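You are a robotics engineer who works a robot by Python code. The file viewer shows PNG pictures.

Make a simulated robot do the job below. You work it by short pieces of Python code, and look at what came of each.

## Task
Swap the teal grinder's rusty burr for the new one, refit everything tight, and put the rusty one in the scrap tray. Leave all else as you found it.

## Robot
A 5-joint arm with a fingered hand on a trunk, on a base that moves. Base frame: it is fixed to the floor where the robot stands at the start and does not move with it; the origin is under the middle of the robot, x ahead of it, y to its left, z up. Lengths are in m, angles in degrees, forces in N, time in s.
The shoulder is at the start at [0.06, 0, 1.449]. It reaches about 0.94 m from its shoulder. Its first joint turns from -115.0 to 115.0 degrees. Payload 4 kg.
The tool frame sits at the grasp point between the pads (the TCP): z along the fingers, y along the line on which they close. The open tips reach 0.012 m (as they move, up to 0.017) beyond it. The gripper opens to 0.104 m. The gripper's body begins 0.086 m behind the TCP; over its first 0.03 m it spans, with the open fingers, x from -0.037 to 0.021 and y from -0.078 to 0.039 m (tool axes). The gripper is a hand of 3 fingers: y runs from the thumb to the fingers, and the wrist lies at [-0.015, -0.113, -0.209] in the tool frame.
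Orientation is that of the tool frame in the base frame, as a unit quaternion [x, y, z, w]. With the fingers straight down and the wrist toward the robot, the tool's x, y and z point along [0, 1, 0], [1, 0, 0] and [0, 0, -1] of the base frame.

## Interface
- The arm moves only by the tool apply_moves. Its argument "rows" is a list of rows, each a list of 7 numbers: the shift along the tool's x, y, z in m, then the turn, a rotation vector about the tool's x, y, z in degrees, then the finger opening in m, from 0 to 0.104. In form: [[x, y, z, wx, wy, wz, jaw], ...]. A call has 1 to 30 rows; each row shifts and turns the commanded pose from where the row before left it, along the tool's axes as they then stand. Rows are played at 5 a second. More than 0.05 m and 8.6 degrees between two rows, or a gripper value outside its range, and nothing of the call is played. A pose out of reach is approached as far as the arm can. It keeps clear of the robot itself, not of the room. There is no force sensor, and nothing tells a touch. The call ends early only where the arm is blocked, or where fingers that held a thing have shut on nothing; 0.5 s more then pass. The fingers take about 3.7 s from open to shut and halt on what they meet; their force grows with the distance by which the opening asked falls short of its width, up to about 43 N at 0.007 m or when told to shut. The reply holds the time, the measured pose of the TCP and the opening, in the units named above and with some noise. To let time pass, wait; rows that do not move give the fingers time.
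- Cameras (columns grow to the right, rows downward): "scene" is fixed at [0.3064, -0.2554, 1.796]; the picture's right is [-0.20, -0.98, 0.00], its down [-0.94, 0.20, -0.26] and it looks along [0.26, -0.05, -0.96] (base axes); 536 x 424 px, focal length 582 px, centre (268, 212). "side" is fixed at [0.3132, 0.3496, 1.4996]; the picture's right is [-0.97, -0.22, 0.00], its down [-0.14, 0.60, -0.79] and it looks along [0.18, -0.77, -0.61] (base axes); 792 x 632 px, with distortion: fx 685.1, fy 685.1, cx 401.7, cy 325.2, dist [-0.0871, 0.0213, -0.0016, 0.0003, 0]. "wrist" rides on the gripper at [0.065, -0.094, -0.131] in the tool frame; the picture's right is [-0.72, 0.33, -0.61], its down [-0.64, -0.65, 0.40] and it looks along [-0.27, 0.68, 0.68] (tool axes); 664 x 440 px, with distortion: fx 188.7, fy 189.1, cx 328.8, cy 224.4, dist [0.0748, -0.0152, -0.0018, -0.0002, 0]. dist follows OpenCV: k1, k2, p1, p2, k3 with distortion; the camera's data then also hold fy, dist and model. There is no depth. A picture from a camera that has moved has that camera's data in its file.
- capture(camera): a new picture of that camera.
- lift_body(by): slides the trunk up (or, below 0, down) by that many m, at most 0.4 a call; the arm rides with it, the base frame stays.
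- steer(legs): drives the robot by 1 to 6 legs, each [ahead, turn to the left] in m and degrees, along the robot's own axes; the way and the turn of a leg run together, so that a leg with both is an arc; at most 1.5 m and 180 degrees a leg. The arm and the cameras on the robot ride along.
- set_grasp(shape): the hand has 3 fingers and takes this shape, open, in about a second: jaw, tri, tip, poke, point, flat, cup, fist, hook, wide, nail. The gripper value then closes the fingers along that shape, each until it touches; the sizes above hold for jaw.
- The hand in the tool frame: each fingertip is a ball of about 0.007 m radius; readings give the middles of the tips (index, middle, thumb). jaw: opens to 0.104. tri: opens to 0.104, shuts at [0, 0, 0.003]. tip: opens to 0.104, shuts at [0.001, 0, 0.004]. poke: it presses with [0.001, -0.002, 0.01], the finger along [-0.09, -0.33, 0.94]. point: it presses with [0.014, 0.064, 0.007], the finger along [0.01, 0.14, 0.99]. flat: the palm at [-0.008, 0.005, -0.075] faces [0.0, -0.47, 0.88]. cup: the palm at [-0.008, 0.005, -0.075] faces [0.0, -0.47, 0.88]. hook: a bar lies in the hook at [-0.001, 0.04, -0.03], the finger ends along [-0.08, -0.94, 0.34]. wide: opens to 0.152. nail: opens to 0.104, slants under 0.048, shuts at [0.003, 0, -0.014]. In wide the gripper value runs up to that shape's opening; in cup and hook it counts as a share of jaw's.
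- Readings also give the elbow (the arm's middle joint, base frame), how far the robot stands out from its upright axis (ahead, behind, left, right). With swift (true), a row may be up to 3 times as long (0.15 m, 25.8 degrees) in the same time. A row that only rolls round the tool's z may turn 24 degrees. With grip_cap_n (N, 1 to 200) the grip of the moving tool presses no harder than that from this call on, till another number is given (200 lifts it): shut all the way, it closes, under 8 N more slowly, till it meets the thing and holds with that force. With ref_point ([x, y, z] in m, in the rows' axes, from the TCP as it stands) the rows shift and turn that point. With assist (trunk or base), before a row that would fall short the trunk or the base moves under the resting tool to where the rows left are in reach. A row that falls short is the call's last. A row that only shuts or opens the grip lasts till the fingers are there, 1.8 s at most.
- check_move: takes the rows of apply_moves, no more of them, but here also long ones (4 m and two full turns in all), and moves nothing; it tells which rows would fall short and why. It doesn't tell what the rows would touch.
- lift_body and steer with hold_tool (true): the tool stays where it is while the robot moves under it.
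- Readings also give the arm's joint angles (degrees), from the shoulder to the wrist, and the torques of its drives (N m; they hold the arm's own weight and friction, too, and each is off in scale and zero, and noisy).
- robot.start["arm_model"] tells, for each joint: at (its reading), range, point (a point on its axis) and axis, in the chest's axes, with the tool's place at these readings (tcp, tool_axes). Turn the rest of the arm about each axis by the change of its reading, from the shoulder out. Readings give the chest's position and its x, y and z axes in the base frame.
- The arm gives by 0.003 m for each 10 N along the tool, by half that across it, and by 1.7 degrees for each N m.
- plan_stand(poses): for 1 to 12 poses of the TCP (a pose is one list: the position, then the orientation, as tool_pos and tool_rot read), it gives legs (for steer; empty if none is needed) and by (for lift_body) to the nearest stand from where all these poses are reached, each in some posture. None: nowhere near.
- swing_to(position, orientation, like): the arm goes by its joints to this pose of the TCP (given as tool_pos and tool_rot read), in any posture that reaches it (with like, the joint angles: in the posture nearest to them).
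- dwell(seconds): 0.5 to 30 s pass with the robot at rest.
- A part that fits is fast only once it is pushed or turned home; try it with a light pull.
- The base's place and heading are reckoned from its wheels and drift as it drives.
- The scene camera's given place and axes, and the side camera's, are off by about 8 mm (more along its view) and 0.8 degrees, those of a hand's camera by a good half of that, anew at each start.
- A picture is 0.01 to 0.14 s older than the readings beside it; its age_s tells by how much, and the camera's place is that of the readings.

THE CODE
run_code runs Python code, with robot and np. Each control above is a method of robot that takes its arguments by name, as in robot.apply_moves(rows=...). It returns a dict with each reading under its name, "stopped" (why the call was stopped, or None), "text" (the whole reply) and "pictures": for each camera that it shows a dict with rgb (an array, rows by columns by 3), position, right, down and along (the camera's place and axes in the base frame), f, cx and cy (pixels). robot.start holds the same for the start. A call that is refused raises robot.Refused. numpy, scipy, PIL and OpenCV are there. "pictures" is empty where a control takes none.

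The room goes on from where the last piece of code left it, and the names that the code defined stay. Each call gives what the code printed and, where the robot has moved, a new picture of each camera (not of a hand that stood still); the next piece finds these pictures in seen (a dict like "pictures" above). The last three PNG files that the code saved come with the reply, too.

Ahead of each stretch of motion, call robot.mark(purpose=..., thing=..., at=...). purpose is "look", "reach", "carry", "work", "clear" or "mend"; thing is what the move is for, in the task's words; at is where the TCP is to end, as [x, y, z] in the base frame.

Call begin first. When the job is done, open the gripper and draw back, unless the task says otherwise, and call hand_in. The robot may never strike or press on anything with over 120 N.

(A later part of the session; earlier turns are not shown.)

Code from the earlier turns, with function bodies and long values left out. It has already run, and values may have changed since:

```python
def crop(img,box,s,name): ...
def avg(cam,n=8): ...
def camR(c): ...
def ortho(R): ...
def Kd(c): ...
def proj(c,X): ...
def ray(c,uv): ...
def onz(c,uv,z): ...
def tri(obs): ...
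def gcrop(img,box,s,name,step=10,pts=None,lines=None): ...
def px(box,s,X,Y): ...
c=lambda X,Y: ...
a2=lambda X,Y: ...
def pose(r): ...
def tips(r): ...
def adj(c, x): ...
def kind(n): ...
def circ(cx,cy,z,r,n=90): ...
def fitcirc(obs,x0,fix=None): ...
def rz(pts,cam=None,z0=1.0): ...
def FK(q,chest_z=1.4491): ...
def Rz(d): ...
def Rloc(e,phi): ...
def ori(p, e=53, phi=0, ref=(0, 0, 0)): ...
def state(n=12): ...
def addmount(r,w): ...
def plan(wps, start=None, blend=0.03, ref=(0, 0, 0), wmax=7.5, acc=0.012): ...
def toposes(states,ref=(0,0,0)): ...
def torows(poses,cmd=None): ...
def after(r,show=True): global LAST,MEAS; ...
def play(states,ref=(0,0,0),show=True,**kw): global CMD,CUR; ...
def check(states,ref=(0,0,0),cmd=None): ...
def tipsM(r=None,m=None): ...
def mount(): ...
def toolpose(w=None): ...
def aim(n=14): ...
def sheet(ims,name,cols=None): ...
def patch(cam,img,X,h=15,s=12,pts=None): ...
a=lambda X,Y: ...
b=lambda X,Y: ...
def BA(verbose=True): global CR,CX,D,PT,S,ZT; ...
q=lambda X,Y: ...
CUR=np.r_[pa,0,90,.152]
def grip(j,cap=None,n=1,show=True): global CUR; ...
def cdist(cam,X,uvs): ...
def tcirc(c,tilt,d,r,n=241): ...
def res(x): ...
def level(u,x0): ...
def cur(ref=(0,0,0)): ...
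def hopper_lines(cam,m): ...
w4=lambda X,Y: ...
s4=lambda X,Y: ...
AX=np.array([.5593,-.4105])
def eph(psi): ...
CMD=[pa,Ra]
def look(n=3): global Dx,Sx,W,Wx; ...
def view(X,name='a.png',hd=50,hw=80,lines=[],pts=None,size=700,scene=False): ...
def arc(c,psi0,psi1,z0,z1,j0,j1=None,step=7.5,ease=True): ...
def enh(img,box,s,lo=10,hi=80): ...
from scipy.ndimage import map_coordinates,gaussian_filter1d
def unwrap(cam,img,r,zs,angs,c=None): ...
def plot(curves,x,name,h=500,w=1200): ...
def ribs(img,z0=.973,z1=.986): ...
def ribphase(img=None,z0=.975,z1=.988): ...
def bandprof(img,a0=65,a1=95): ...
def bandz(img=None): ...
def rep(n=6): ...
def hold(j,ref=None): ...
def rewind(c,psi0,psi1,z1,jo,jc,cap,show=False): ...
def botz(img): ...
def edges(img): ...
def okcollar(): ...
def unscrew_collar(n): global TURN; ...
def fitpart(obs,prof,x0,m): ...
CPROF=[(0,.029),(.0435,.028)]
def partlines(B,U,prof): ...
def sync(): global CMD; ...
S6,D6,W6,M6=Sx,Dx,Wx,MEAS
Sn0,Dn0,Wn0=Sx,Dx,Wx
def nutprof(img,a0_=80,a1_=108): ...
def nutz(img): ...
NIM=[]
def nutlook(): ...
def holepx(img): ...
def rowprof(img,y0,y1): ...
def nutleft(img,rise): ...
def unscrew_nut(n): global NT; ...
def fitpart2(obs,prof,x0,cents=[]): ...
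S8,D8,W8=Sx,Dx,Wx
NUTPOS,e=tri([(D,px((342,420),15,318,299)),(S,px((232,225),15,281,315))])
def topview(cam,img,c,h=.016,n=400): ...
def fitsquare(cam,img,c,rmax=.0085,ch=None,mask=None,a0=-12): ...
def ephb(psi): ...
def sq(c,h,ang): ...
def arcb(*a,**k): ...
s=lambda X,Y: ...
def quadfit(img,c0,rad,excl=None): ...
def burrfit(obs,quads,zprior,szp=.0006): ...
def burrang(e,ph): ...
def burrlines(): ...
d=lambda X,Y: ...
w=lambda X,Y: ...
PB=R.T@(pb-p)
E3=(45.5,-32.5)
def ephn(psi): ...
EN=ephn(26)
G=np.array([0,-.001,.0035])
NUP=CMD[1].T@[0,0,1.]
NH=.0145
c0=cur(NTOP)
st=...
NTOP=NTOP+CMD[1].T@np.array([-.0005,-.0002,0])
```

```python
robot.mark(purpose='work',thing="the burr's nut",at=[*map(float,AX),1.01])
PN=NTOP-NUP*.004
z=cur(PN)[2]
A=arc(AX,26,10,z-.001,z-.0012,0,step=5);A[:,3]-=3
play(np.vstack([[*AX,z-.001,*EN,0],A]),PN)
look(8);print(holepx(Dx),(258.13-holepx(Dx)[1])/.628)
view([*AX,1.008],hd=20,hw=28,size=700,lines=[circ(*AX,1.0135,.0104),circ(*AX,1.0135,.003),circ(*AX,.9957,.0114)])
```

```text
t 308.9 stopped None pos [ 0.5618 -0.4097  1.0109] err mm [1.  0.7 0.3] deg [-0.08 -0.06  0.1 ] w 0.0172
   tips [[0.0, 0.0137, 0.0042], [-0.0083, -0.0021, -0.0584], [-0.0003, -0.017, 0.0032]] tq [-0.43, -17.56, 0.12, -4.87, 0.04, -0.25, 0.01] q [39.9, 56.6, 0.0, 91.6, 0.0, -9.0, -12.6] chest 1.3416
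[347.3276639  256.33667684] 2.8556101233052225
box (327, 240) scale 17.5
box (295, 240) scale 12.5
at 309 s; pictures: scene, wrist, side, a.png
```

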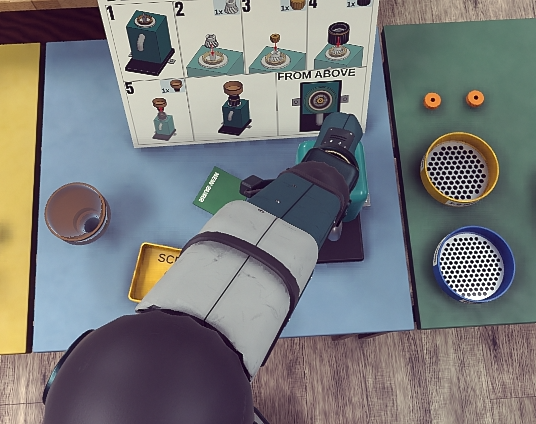

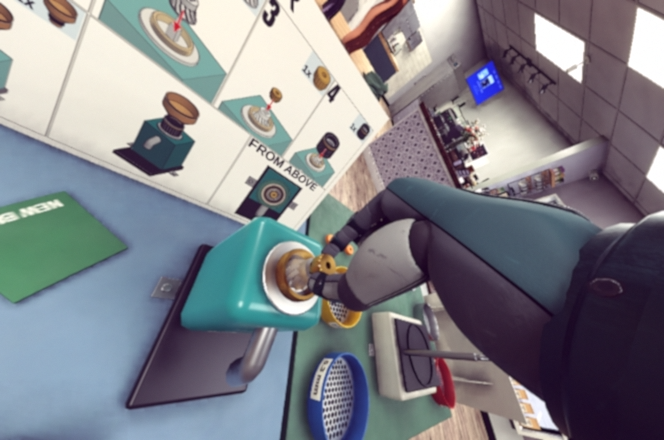

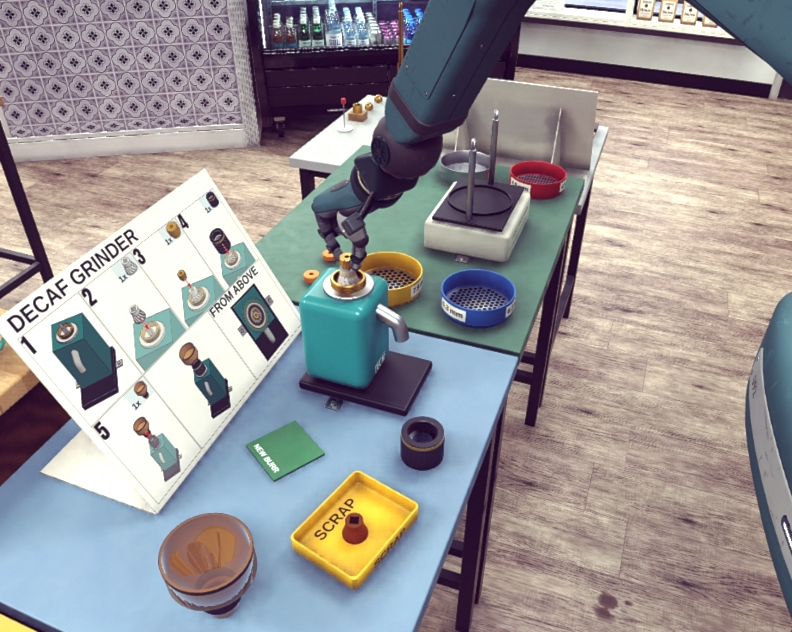

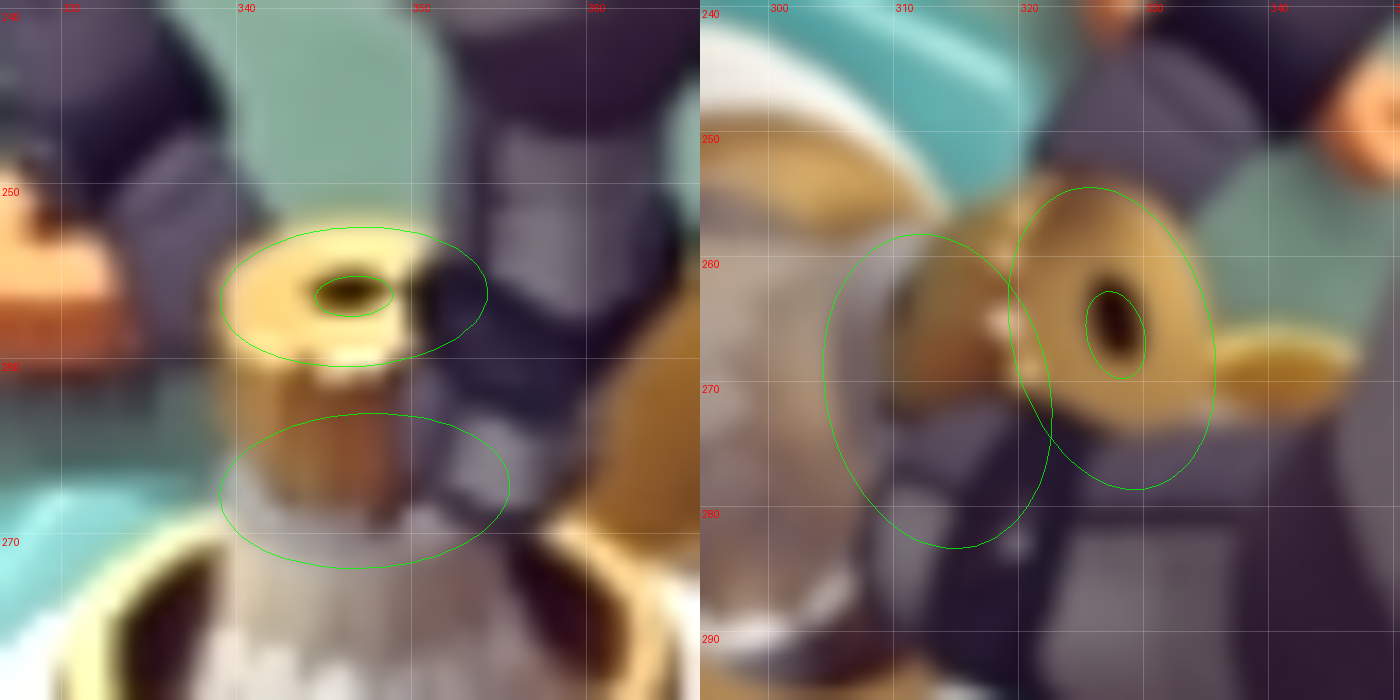

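```python
z=cur(PN)[2]
A=arc(AX,10,-44,z,z-.0002,0,step=8);A[:,3]-=np.linspace(3,0,len(A))
play(A,PN);NT=74
G=np.array([0,-.0005,.0035])
NIM.clear();nutlook()
def screw_nut(n,cap=16):
    global NT
    for i in range(n):
        z=1.0035+max(0,.003-NT/375000)
        rewind(AX,-44,44,z,.028,0,cap)
        if i==n-1: nutlook()
        play(arc(AX,44,-44,z,z-.0003,0,step=8.2),G);NT+=93
screw_nut(2);nutlook();sheet(NIM,'a.png',4)
```

```text
t 311.5 stopped None pos [ 0.5567 -0.4111  1.0087] err mm [-0.2  0.9 -0.8] deg [ 0.09 -0.04  0.01] w 0.0162
   tips [[0.0, 0.0137, 0.0042], [-0.0083, -0.0021, -0.0584], [0.0013, -0.0177, 0.0033]] tq [-0.16, -17.23, 0.15, -3.26, 0.04, -0.65, -0.12] q [43.0, 61.0, 0.0, 102.8, 0.0, -40.6, 60.5] chest 1.3417
   turn 74 rise 5.72
t 321.3 stopped None pos [ 0.557  -0.4109  1.0069] err mm [ 0.2  0.2 -1.5] deg [-0.07 -0.17  0.  ] w 0.0161
   tips [[0.0013, 0.0146, 0.0041], [-0.0081, -0.0033, -0.0588], [0.0023, -0.0146, 0.0029]] tq [-0.13, -20.37, 0.09, -4.55, 0.02, -1.23, -0.02] q [42.9, 61.3, 0.0, 102.8, 0.0, -41.0, 60.5] chest 1.3416
   turn 167 rise 8.59
t 331.0 stopped None pos [ 0.5568 -0.4103  1.0077] err mm [-0.   0.9 -0.5] deg [0.04 0.07 0.08] w 0.0149
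   tips [[0.0016, 0.0139, 0.004], [-0.0086, -0.0031, -0.0582], [0.002, -0.0155, 0.0033]] tq [-0.68, -18.35, 0.09, -2.81, 0.05, -0.87, -0.02] q [42.9, 61.2, 0.0, 102.9, 0.0, -40.8, 60.5] chest 1.3416
   turn 260 rise 3.18
at 331 s; pictures: scene, wrist, side, a.png
```

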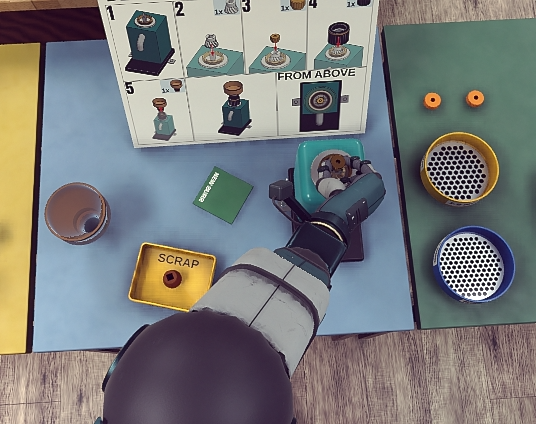

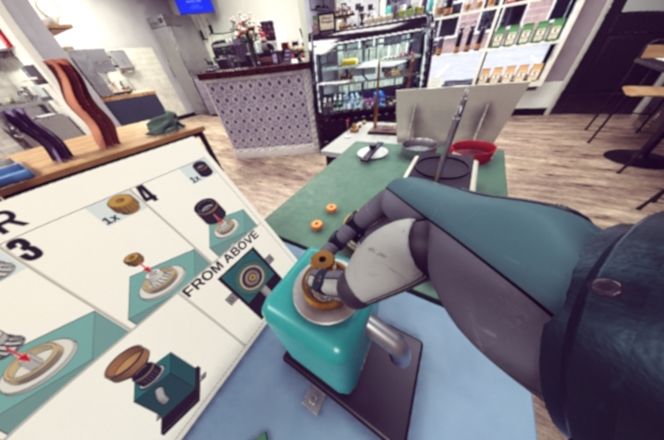

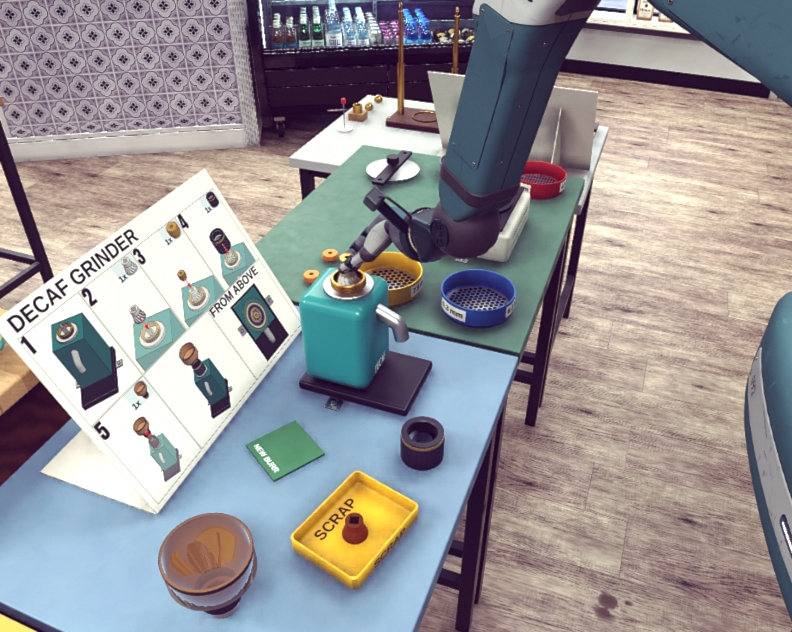

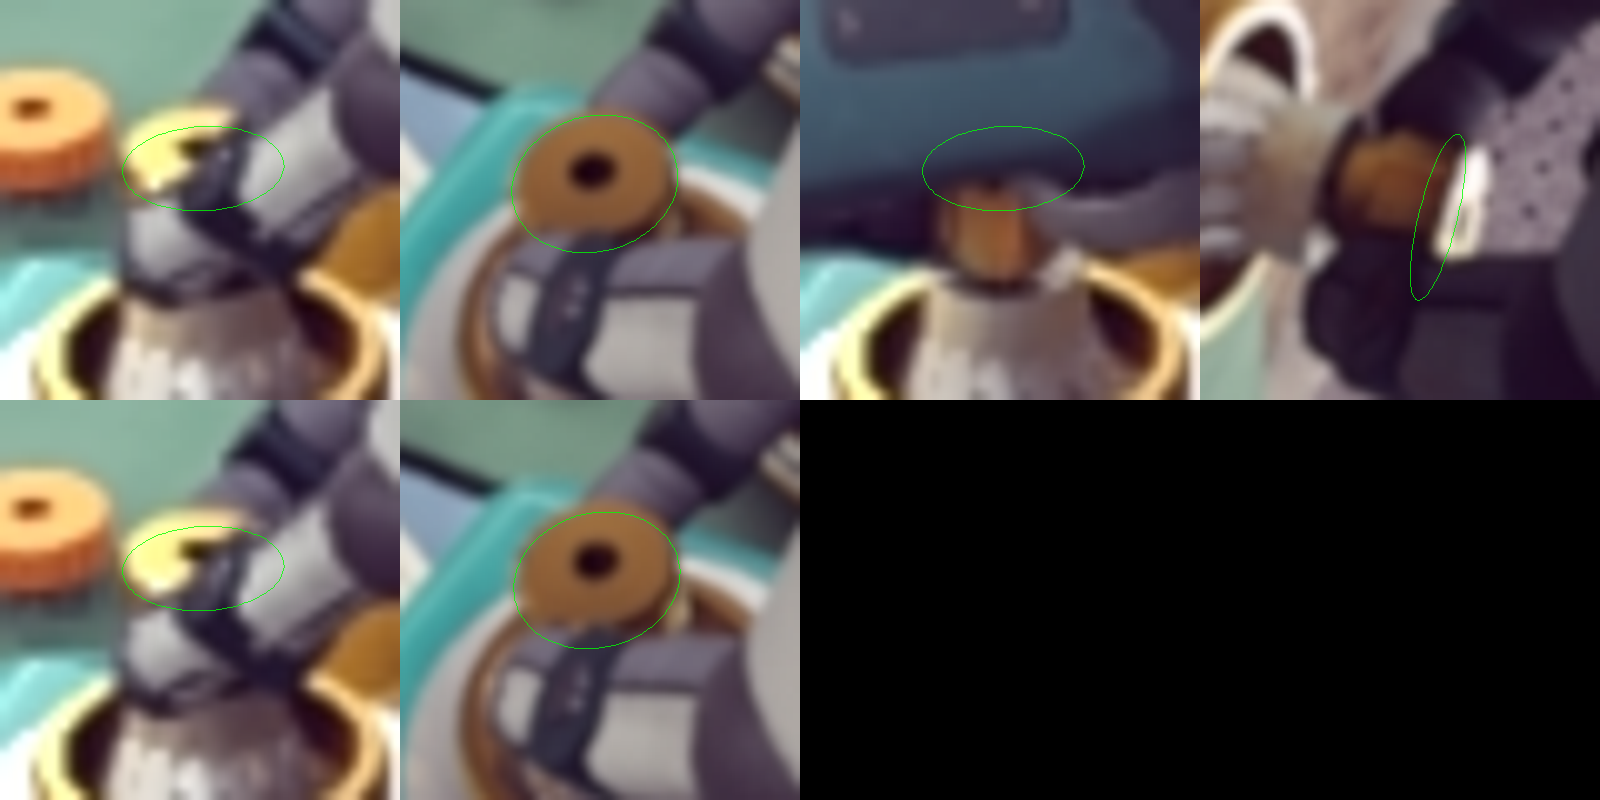

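```python
def nuttop(img):
    u=img['rgb'].astype(float)[249:258,341:344].mean(1);u=u[:,0]
    lo=u[:3].min();hi=u.max();lv=(lo+hi)/2;k=np.argmax(u>lv)
    return 249+float(np.interp(lv,u[k-1:k+1],[k-1,k]))
T0=nuttop(Dn0);print(T0,nuttop(D6),(T0-nuttop(Dx))/.628)
sync()
def screw_nut(n,cap=16):
    global NT
    for i in range(n):
        z=1.0045+max(0,.003-NT/375000)
        rewind(AX,-44,44,z,.028,0,cap)
        r=play(arc(AX,44,-44,z,z-.0003,0,step=8.2),G);NT+=93
        look(4);print('  turn',NT,'above seat mm',round((T0-nuttop(Dx))/.628,2))
        if r['stopped']: break
screw_nut(7)
NIM.clear();nutlook();sheet(NIM,'a.png',2)
```

```text
254.95364238410596 254.95192307692307 2.4226735577634657
aim drift mm [-0.5  0.9 -0.3] [-0.01  0.02  0.  ]
t 340.9 stopped None pos [ 0.5574 -0.4111  1.0083] err mm [ 0.6 -0.  -0.6] deg [-0.11  0.1   0.17] w 0.0165
   tips [[0.0016, 0.0139, 0.004], [-0.0087, -0.0036, -0.0582], [0.0015, -0.0161, 0.0031]] tq [1.21, -20.49, 0.09, -4.69, 0.04, -1.22, -0.01] q [43.0, 61.1, 0.0, 102.9, 0.0, -40.8, 60.2] chest 1.3416
  turn 353 above seat mm 2.24
t 350.5 stopped None pos [ 0.5564 -0.4116  1.0085] err mm [-0.4 -0.4 -0.2] deg [-0.17  0.12  0.1 ] w 0.0135
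   tips [[0.001, 0.0148, 0.0041], [-0.0074, -0.0016, -0.0589], [0.0022, -0.0152, 0.0031]] tq [0.34, -20.25, 0.08, -4.76, 0.08, -1.52, 0.08] q [43.0, 61.1, 0.0, 103.0, 0.0, -41.1, 60.2] chest 1.3416
  turn 446 above seat mm 2.04
t 360.4 stopped None pos [ 0.5561 -0.4108  1.008 ] err mm [-0.6  0.4 -0.4] deg [-0.08  0.05 -0.02] w 0.0123
   tips [[0.0004, 0.0133, 0.0041], [-0.0081, -0.0023, -0.0585], [0.0009, -0.0151, 0.0026]] tq [0.56, -18.28, 0.19, -3.45, 0.04, -0.86, -0.03] q [43.0, 61.0, 0.0, 103.0, 0.0, -40.9, 60.4] chest 1.3417
  turn 539 above seat mm 1.61
t 370.1 stopped None pos [ 0.5548 -0.4106  1.0083] err mm [-1.9  0.5  0.1] deg [-0.18  0.21  0.11] w 0.0145
   tips [[0.0023, 0.0142, 0.004], [-0.0084, -0.0031, -0.0592], [0.0024, -0.0152, 0.0027]] tq [0.65, -20.09, 0.19, -4.65, 0.06, -1.48, 0.06] q [43.0, 61.0, 0.0, 103.1, 0.0, -40.9, 60.2] chest 1.3417
  turn 632 above seat mm 1.33
t 379.9 stopped None pos [ 0.557  -0.4113  1.0097] err mm [ 0.2 -0.1  1.8] deg [-0.12 -0.05  0.05] w 0.0107
   tips [[0.0012, 0.014, 0.0048], [-0.0077, -0.0027, -0.0587], [0.0004, -0.0148, 0.0026]] tq [0.78, -17.31, 0.11, -2.71, 0.04, -0.6, -0.09] q [43.0, 61.0, 0.0, 103.1, 0.0, -41.0, 60.4] chest 1.3417
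  turn 725 above seat mm 1.23
t 389.6 stopped None pos [ 0.556  -0.4091  1.0094] err mm [-0.8  2.   1.7] deg [0.17 0.29 0.05] w 0.0137
   tips [[0.0017, 0.0145, 0.0031], [-0.0086, -0.0016, -0.0593], [0.0024, -0.014, 0.0026]] tq [0.87, -18.32, 0.09, -3.28, 0.06, -0.92, -0.03] q [43.0, 60.9, 0.0, 103.2, 0.0, -40.7, 60.4] chest 1.3416
  turn 818 above seat mm 0.86
t 399.4 stopped None pos [ 0.556  -0.4114  1.0091] err mm [-0.8 -0.3  1.7] deg [ 0.   -0.01 -0.08] w 0.0131
   tips [[0.0006, 0.0134, 0.005], [-0.0099, -0.0022, -0.0592], [0.0, -0.0151, 0.0022]] tq [0.93, -17.42, -0.01, -2.68, 0.04, -0.69, -0.12] q [43.1, 60.9, 0.0, 103.2, 0.0, -41.0, 60.5] chest 1.3417
  turn 911 above seat mm 0.76
   turn 911 rise 5.51
at 399 s; pictures: scene, wrist, side, a.png
```

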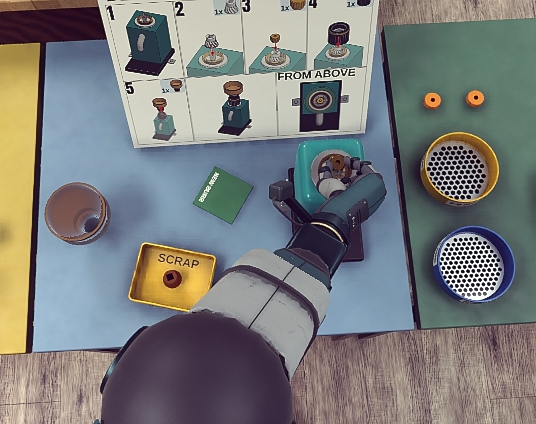

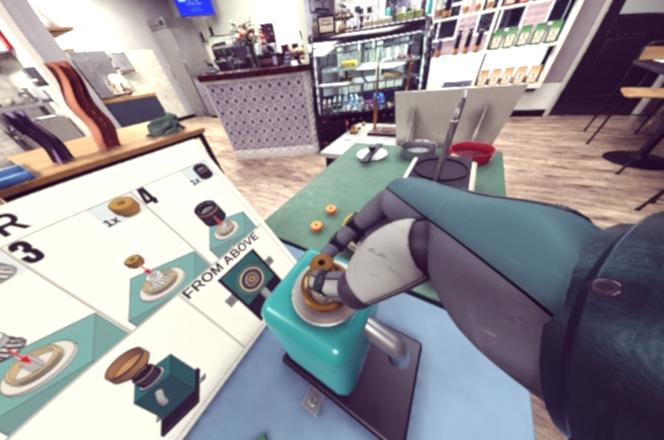

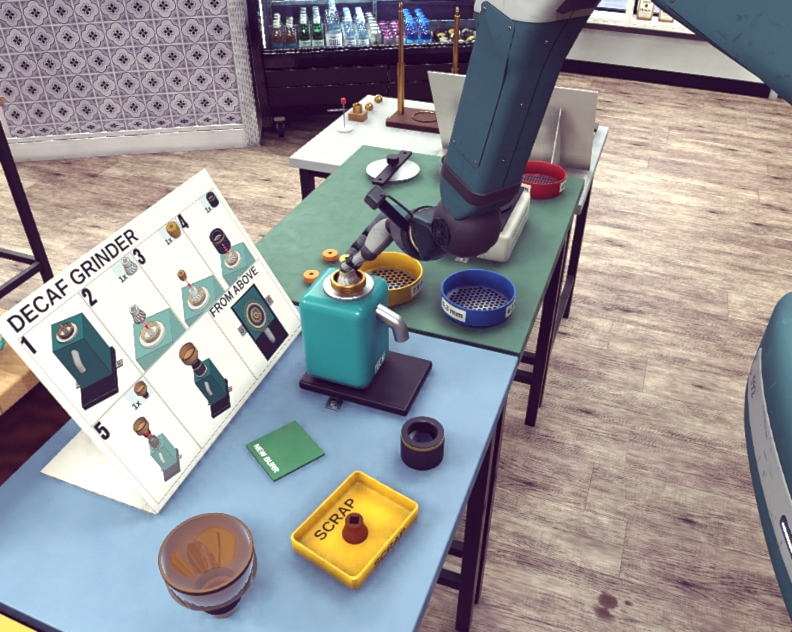

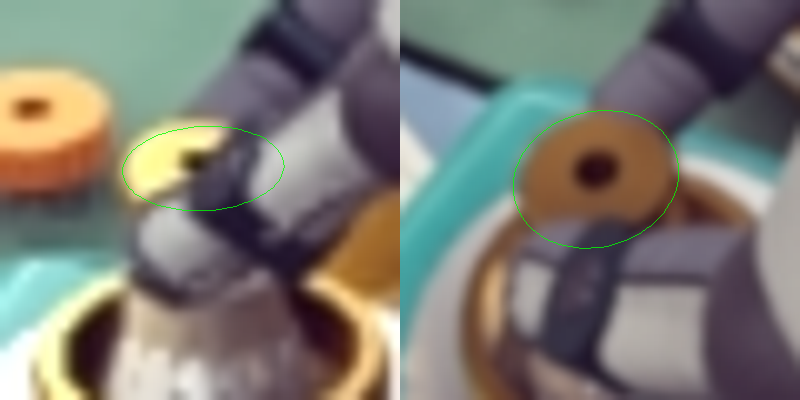

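```python
sync()
def screw_nut(n,cap=16):
    global NT
    for i in range(n):
        z=1.0035+max(0,.003-NT/375000)
        rewind(AX,-44,44,z,.028,0,cap)
        r=play(arc(AX,44,-44,z,z-.0003,0,step=8.2),G);NT+=93
        look(6);print('  turn',NT,'above seat mm',round((T0-nuttop(Dx))/.628,2))
        if r['stopped']: break
screw_nut(1,18);screw_nut(1,32)
NIM.clear();nutlook();sheet(NIM,'a.png',2)
```

```text
aim drift mm [-1.3  1.   2.3] [-0.   -0.01 -0.01]
t 409.2 stopped None pos [ 0.5634 -0.4179  1.0062] err mm [ 6.6 -6.7  0. ] deg [-0.32 -0.07  0.11] w 0.003
   tips [[0.001, 0.0053, 0.0035], [-0.008, -0.0019, -0.0592], [0.0113, 0.0042, -0.0028]] tq [1.07, -12.52, 0.14, 6.23, 0.05, 1.75, -0.52] q [43.0, 61.8, 0.0, 101.4, 0.0, -40.4, 60.1] chest 1.3399
  turn 1004 above seat mm 5.33
t 419.1 stopped None pos [ 0.5572 -0.4106  1.0059] err mm [ 0.4  0.5 -0. ] deg [ 0.11 -0.12 -0.03] w 0.0131
   tips [[0.0005, 0.014, 0.0042], [-0.0083, -0.0019, -0.0575], [0.0, -0.0138, 0.0033]] tq [0.82, -18.25, 0.02, -3.39, 0.05, -0.98, -0.09] q [42.9, 61.4, 0.0, 102.8, 0.0, -41.0, 60.7] chest 1.3399
  turn 1097 above seat mm 0.0
   turn 1097 rise 0.93
at 419 s; pictures: scene, wrist, side, a.png
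```

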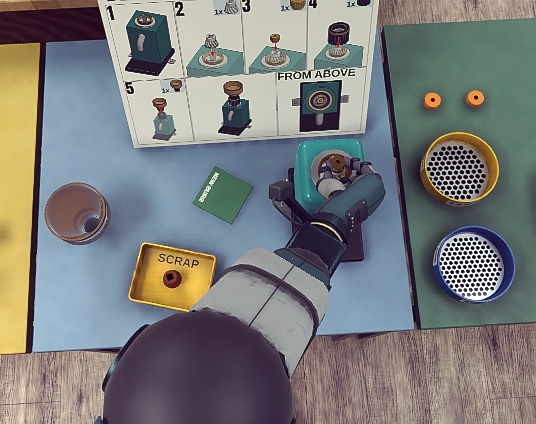

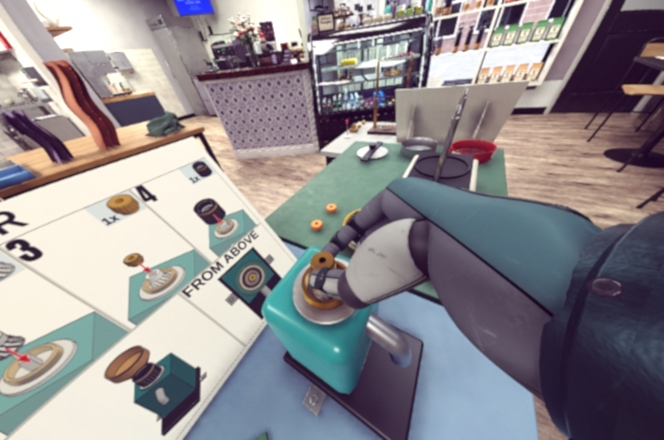

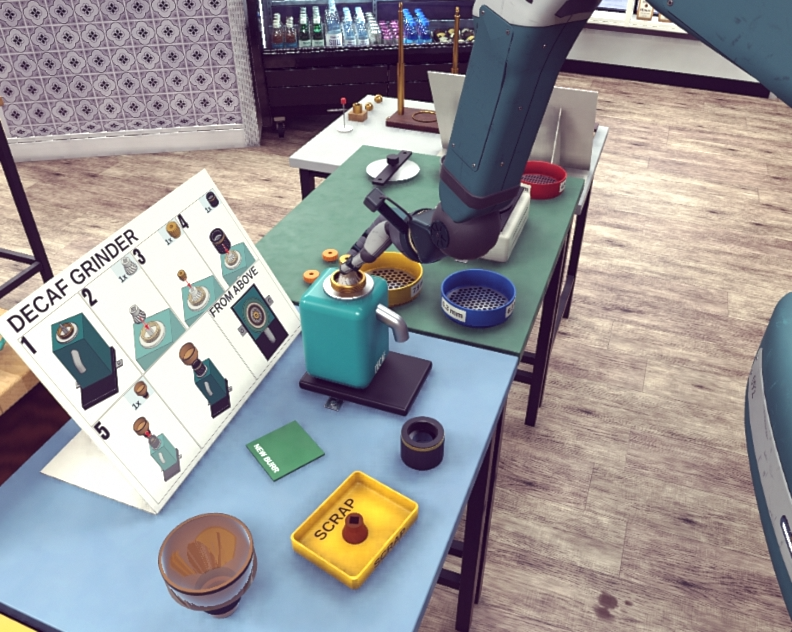

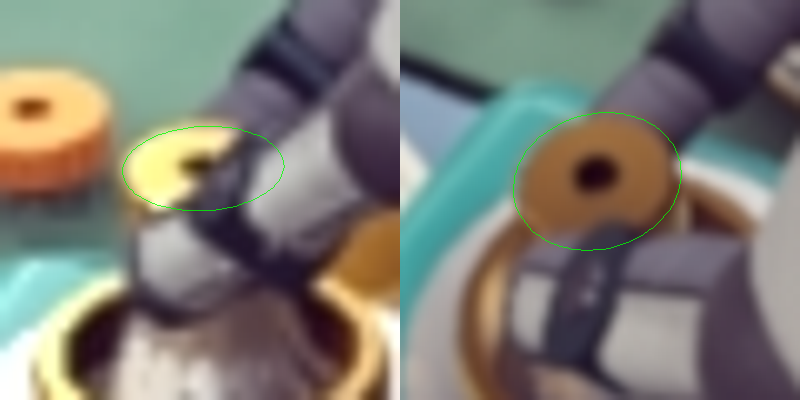

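```python
sync()
z=1.0035
rewind(AX,-44,28,z,.028,0,32,True);look(8);print(holepx(Dx),(258.13-holepx(Dx)[1])/.628)
NIM.clear();nutlook();Wt=[Wx];Dt=[Dx]
play(arc(AX,28,8,z,z,0,step=6),G);nutlook();Wt.append(Wx);Dt.append(Dx)
sheet(NIM,'a.png',4)
```

```text
aim drift mm [-1.5  0.7  0.5] [ 0.    0.01 -0.  ]
t 424.4 stopped None pos [ 0.5619 -0.4055  1.0067] err mm [1.9 3.7 0. ] deg [-0.    0.02  0.17] w 0.0157
   tips [[0.0006, 0.013, 0.0025], [-0.0095, -0.0034, -0.0521], [0.003, -0.0128, 0.0019]] tq [3.12, -21.19, 0.13, -6.83, 0.06, -1.42, -0.28] q [38.4, 57.0, 0.0, 93.5, 0.0, -13.3, -35.8] chest 1.3406
[346.82233503 258.07106599] 0.09384396521059973
   turn 1097 rise 8.59
t 426.1 stopped None pos [ 0.5624 -0.4069  1.0052] err mm [ 2.4  3.5 -1.8] deg [-0.03 -0.1   0.2 ] w 0.0146
   tips [[0.0012, 0.0122, 0.0029], [-0.0089, -0.0017, -0.0576], [0.0017, -0.0141, 0.0015]] tq [5.84, -19.74, 0.11, -5.53, 0.05, -0.6, -0.38] q [39.9, 57.6, 0.0, 89.1, 0.0, -4.2, -9.9] chest 1.3393
   turn 1097 rise 8.59
at 426 s; pictures: scene, wrist, side, a.png
```

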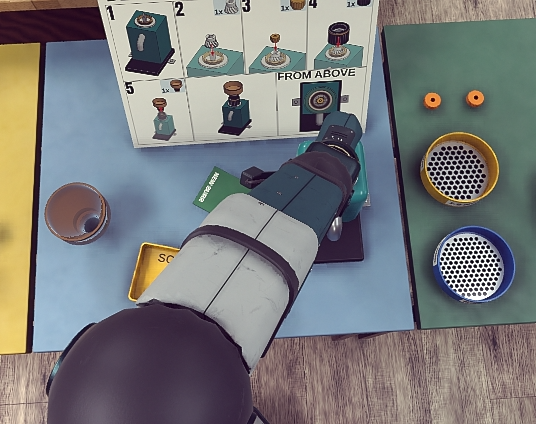

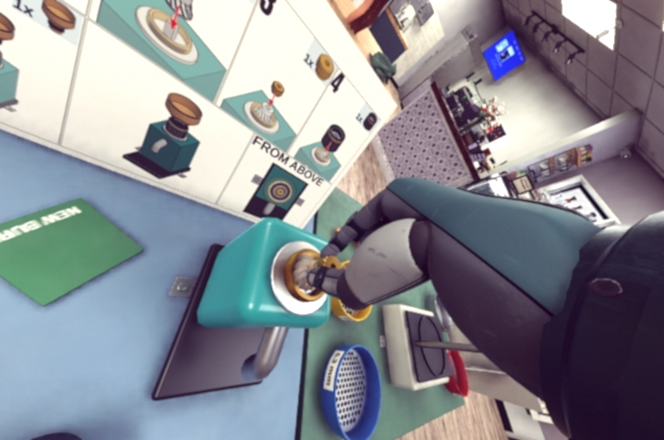

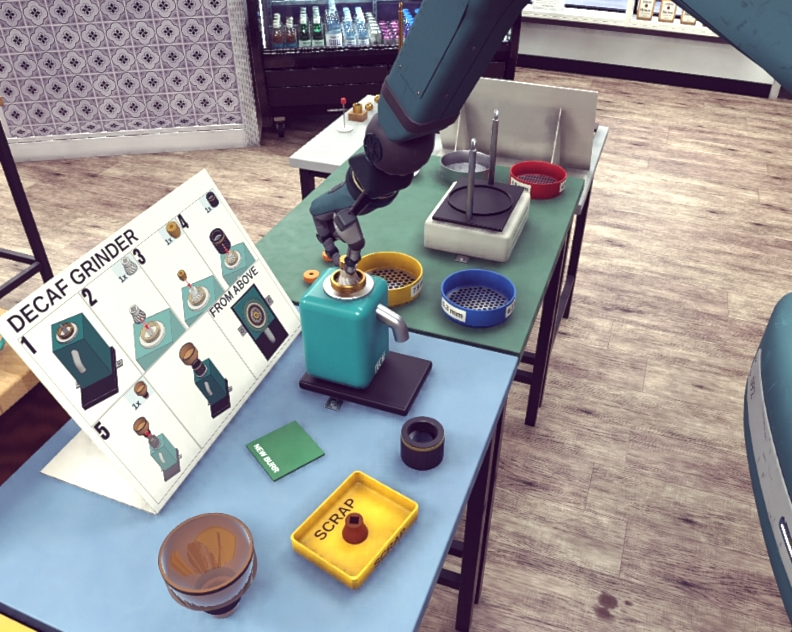

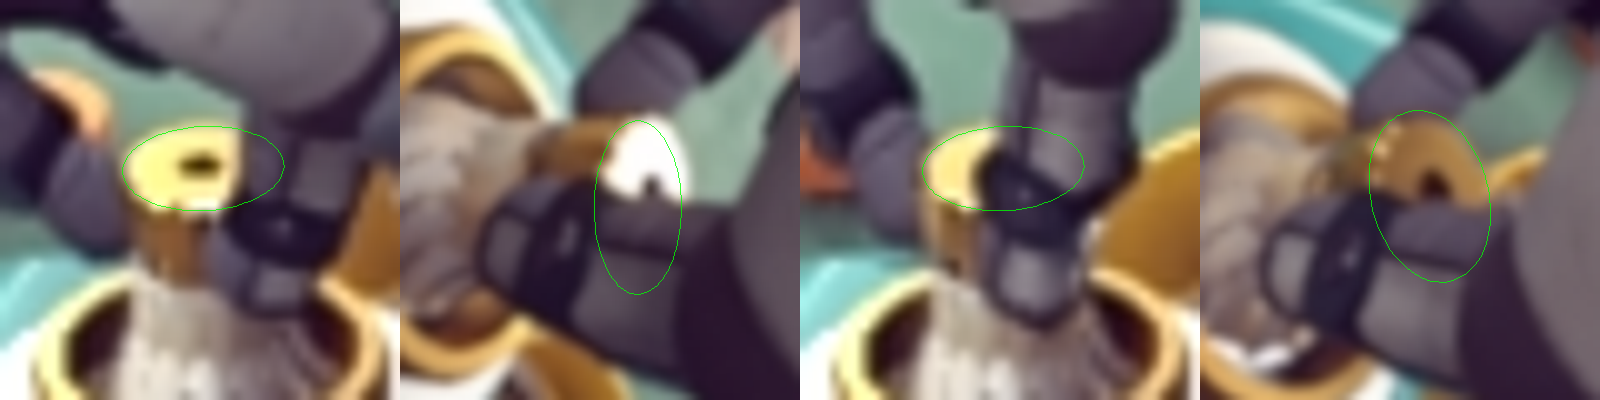

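```python
robot.mark(purpose='reach',thing="the burr's nut",at=[*map(float,AX),1.008])
grip(.034)
sync()
c0=cur(G)
play(plan([(*AX,1.035,*eph(18),.05,.015)],start=c0),G)
r=robot.set_grasp(shape='jaw');after(r);CUR[5]=.104
look(12);Dk=[Dx];Wk=[Wx]
print(holepx(Dx),(258.13-holepx(Dx)[1])/.628)
view([*AX,1.005],hd=16,hw=24,size=700)
an=np.arange(50,166,.5)
def nribs(img,z0=1.0005,z1=1.007):
    im={'rgb':img['rgb'][...,:2]};u=np.log(unwrap(D,im,.0102,np.linspace(z0,z1,12),an).mean(0));return u-gaussian_filter1d(u,18)
cs=[nribs(x) for x in (D6,Dt[0],Dk[0])];plot(cs,an,'b.png',h=300)
```

```text
t 427.4 stopped None pos [ 0.5604 -0.41    1.0055] err mm [ 0.5  0.5 -1.5] deg [-0.03 -0.12  0.01] w 0.0371
   tips [[-0.0005, 0.0252, 0.0039], [-0.0088, -0.0044, -0.0478], [0.0001, -0.0258, 0.0016]] tq [-0.65, -19.98, 0.09, -5.58, 0.02, -0.66, -0.03] q [40.1, 57.6, 0.0, 88.9, 0.0, -4.1, -10.0] chest 1.3405
aim drift mm [ 0.8  0.  -0.4] [-0.   -0.02 -0.02]
t 428.4 stopped None pos [ 0.5589 -0.4114  1.0392] err mm [-1.2 -1.5  0.8] deg [-0.05 -0.02  0.  ] w 0.049
   tips [[0.0004, 0.0317, 0.004], [-0.009, -0.0038, -0.0469], [-0.0003, -0.0321, 0.0019]] tq [-0.23, -19.16, 0.13, -6.2, 0.07, -0.6, 0.0] q [39.4, 52.9, 0.0, 92.1, 0.0, -4.4, -22.8] chest 1.3405
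t 429.3 stopped None pos [ 0.5588 -0.4116  1.0388] err mm [-1.3 -1.7  0.4] deg [ 0.05 -0.   -0.09] w 0.1004
   tips [[0.0063, 0.0568, 0.0031], [-0.0109, 0.0527, 0.0042], [0.0001, -0.0593, 0.0015]] tq [-0.6, -19.54, 0.1, -5.72, 0.04, -0.72, -0.04] q [39.4, 53.0, 0.0, 92.1, 0.0, -4.3, -22.7] chest 1.3405
[346.62250879 258.13130129] -0.0020721171436986594
box (331, 246) scale 21.875
box (274, 243) scale 14.583333333333334
at 429 s; pictures: scene, wrist, side, a.png, b.png
```

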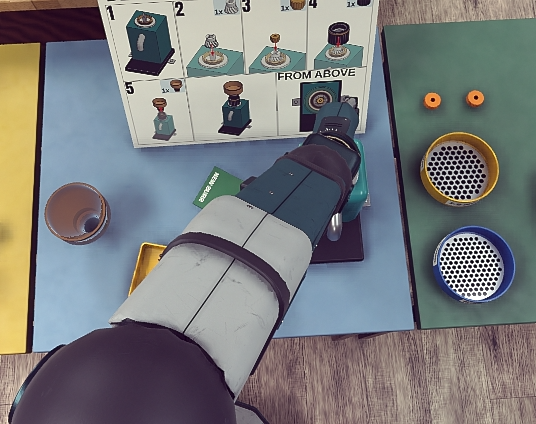

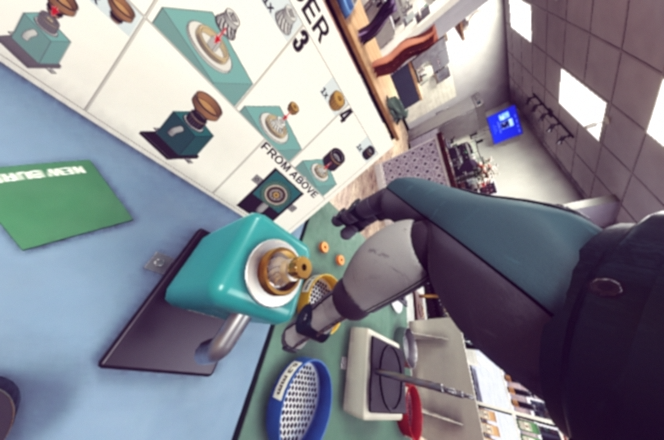

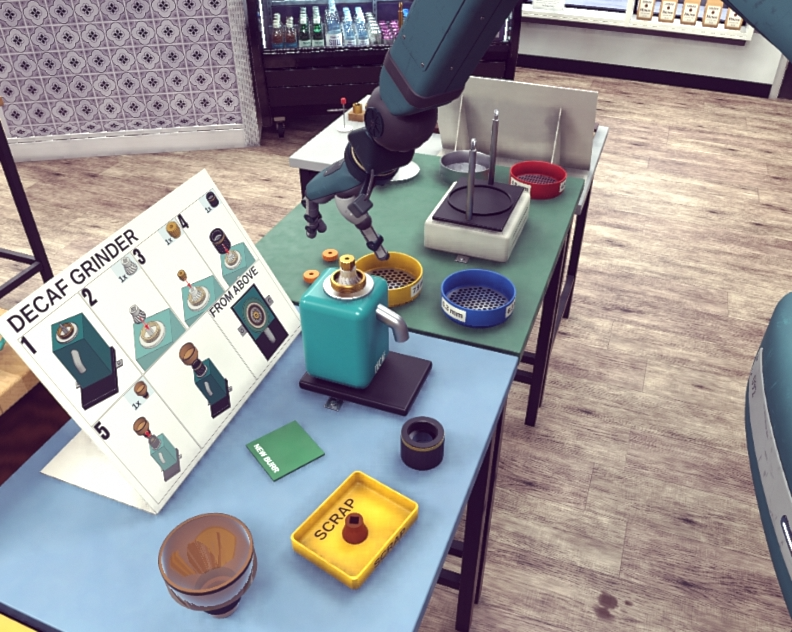

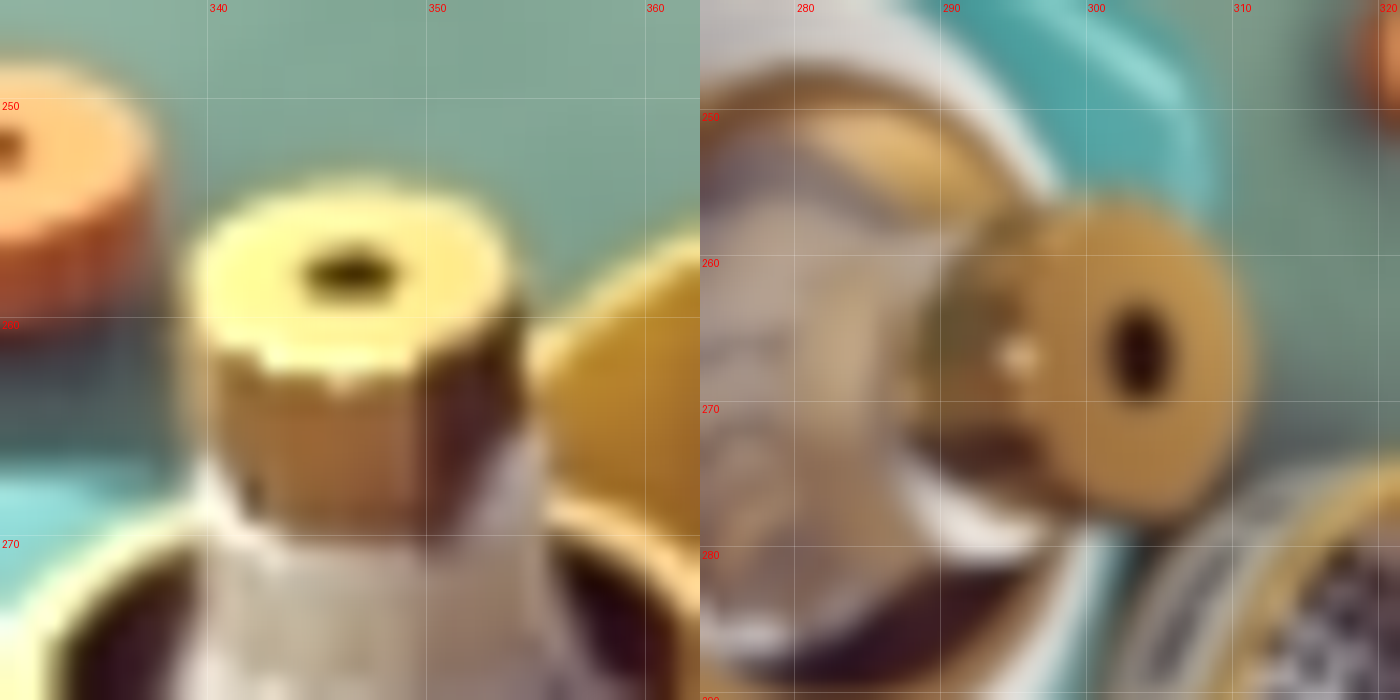

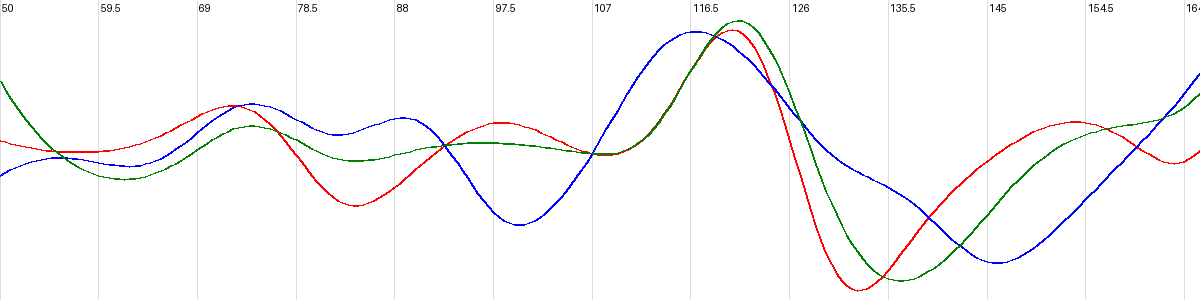

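```python
print(CPROF)
look(3)
from PIL import Image
Image.fromarray(np.uint8(Sx['rgb'])).resize((1072,848)).save('s.png');Image.fromarray(np.uint8(Dx['rgb'])).resize((1188,948)).save('d.png');Image.fromarray(np.uint8(Wx['rgb'])).resize((1328,880)).save('w.png')
```

```text
[(0, 0.029), (0.0435, 0.028)]
at 429 s; pictures: s.png, d.png, w.png
```

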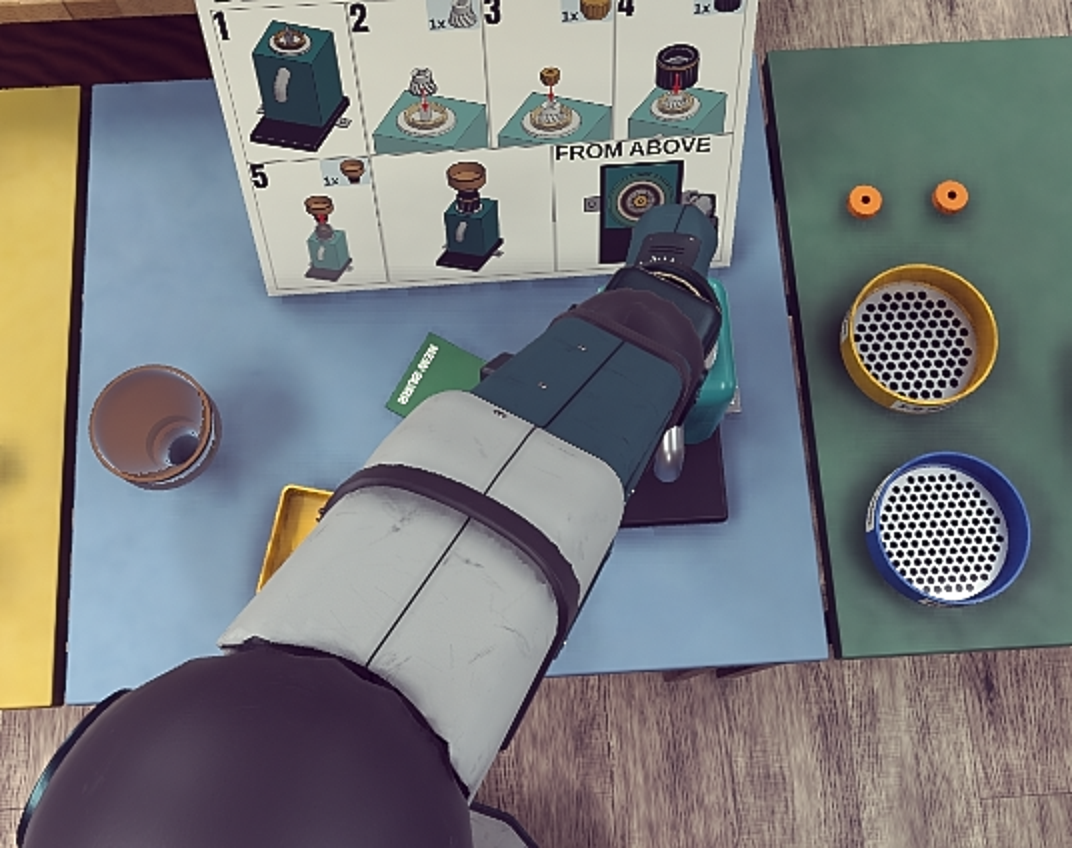

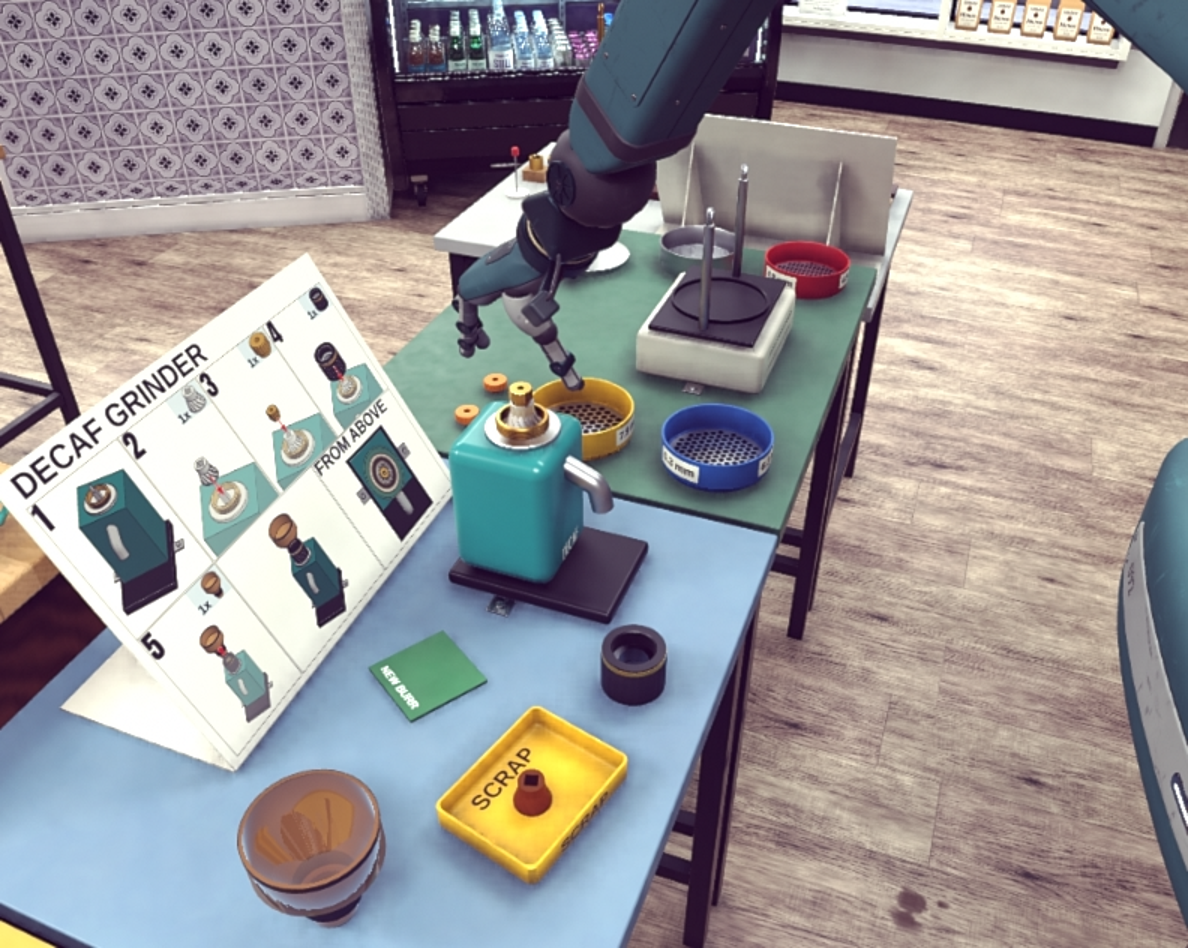

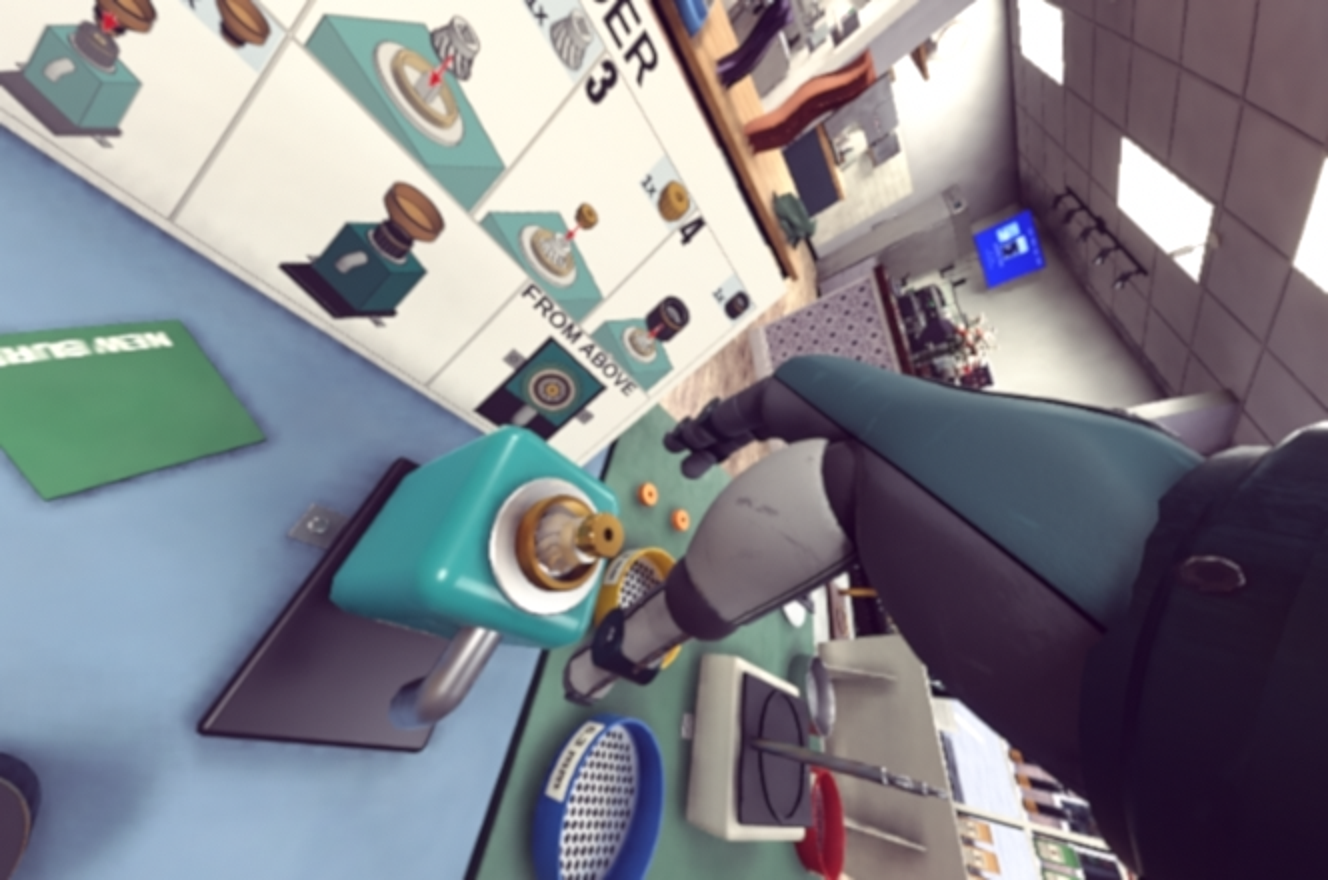

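```python
G=np.array([-.0025,-.0008,.004])
robot.mark(purpose='reach',thing="the burr's nut",at=[*AX,1.008])
st=plan([(*AX,1.0045,*eph(18),.03,.004)],start=cur(G),acc=.004)
print(len(st))
play(st,G,grip_cap_n=15)
look(3);print(tipsM().round(4), (tipsM()[:,:2]-AX).round(4))
view([*AX,1.004],'a.png',hd=35,hw=55,lines=[circ(*AX,1.0105,.0104)],pts=tipsM())
```

```text
9
t 431.6 stopped None pos [ 0.5616 -0.4074  1.007 ] err mm [ 0.3  0.2 -0.7] deg [ 0.09 -0.01 -0.22] w 0.0357
   tips [[0.0056, 0.0239, 0.0031], [-0.011, 0.0243, 0.0036], [0.0002, -0.0261, 0.0031]] tq [-0.65, -20.24, 0.04, -5.4, 0.06, -0.75, -0.03] q [39.1, 57.1, 0.0, 90.4, 0.0, -6.7, -22.5] chest 1.3405
[[ 0.5856 -0.4118  1.0026]
 [ 0.58   -0.427   1.0062]
 [ 0.5371 -0.3985  1.004 ]] [[ 0.0263 -0.0013]
 [ 0.0207 -0.0165]
 [-0.0222  0.012 ]]
box (312, 227) scale 10.0
box (269, 213) scale 6.363636363636363
at 432 s; pictures: scene, wrist, side, a.png
```

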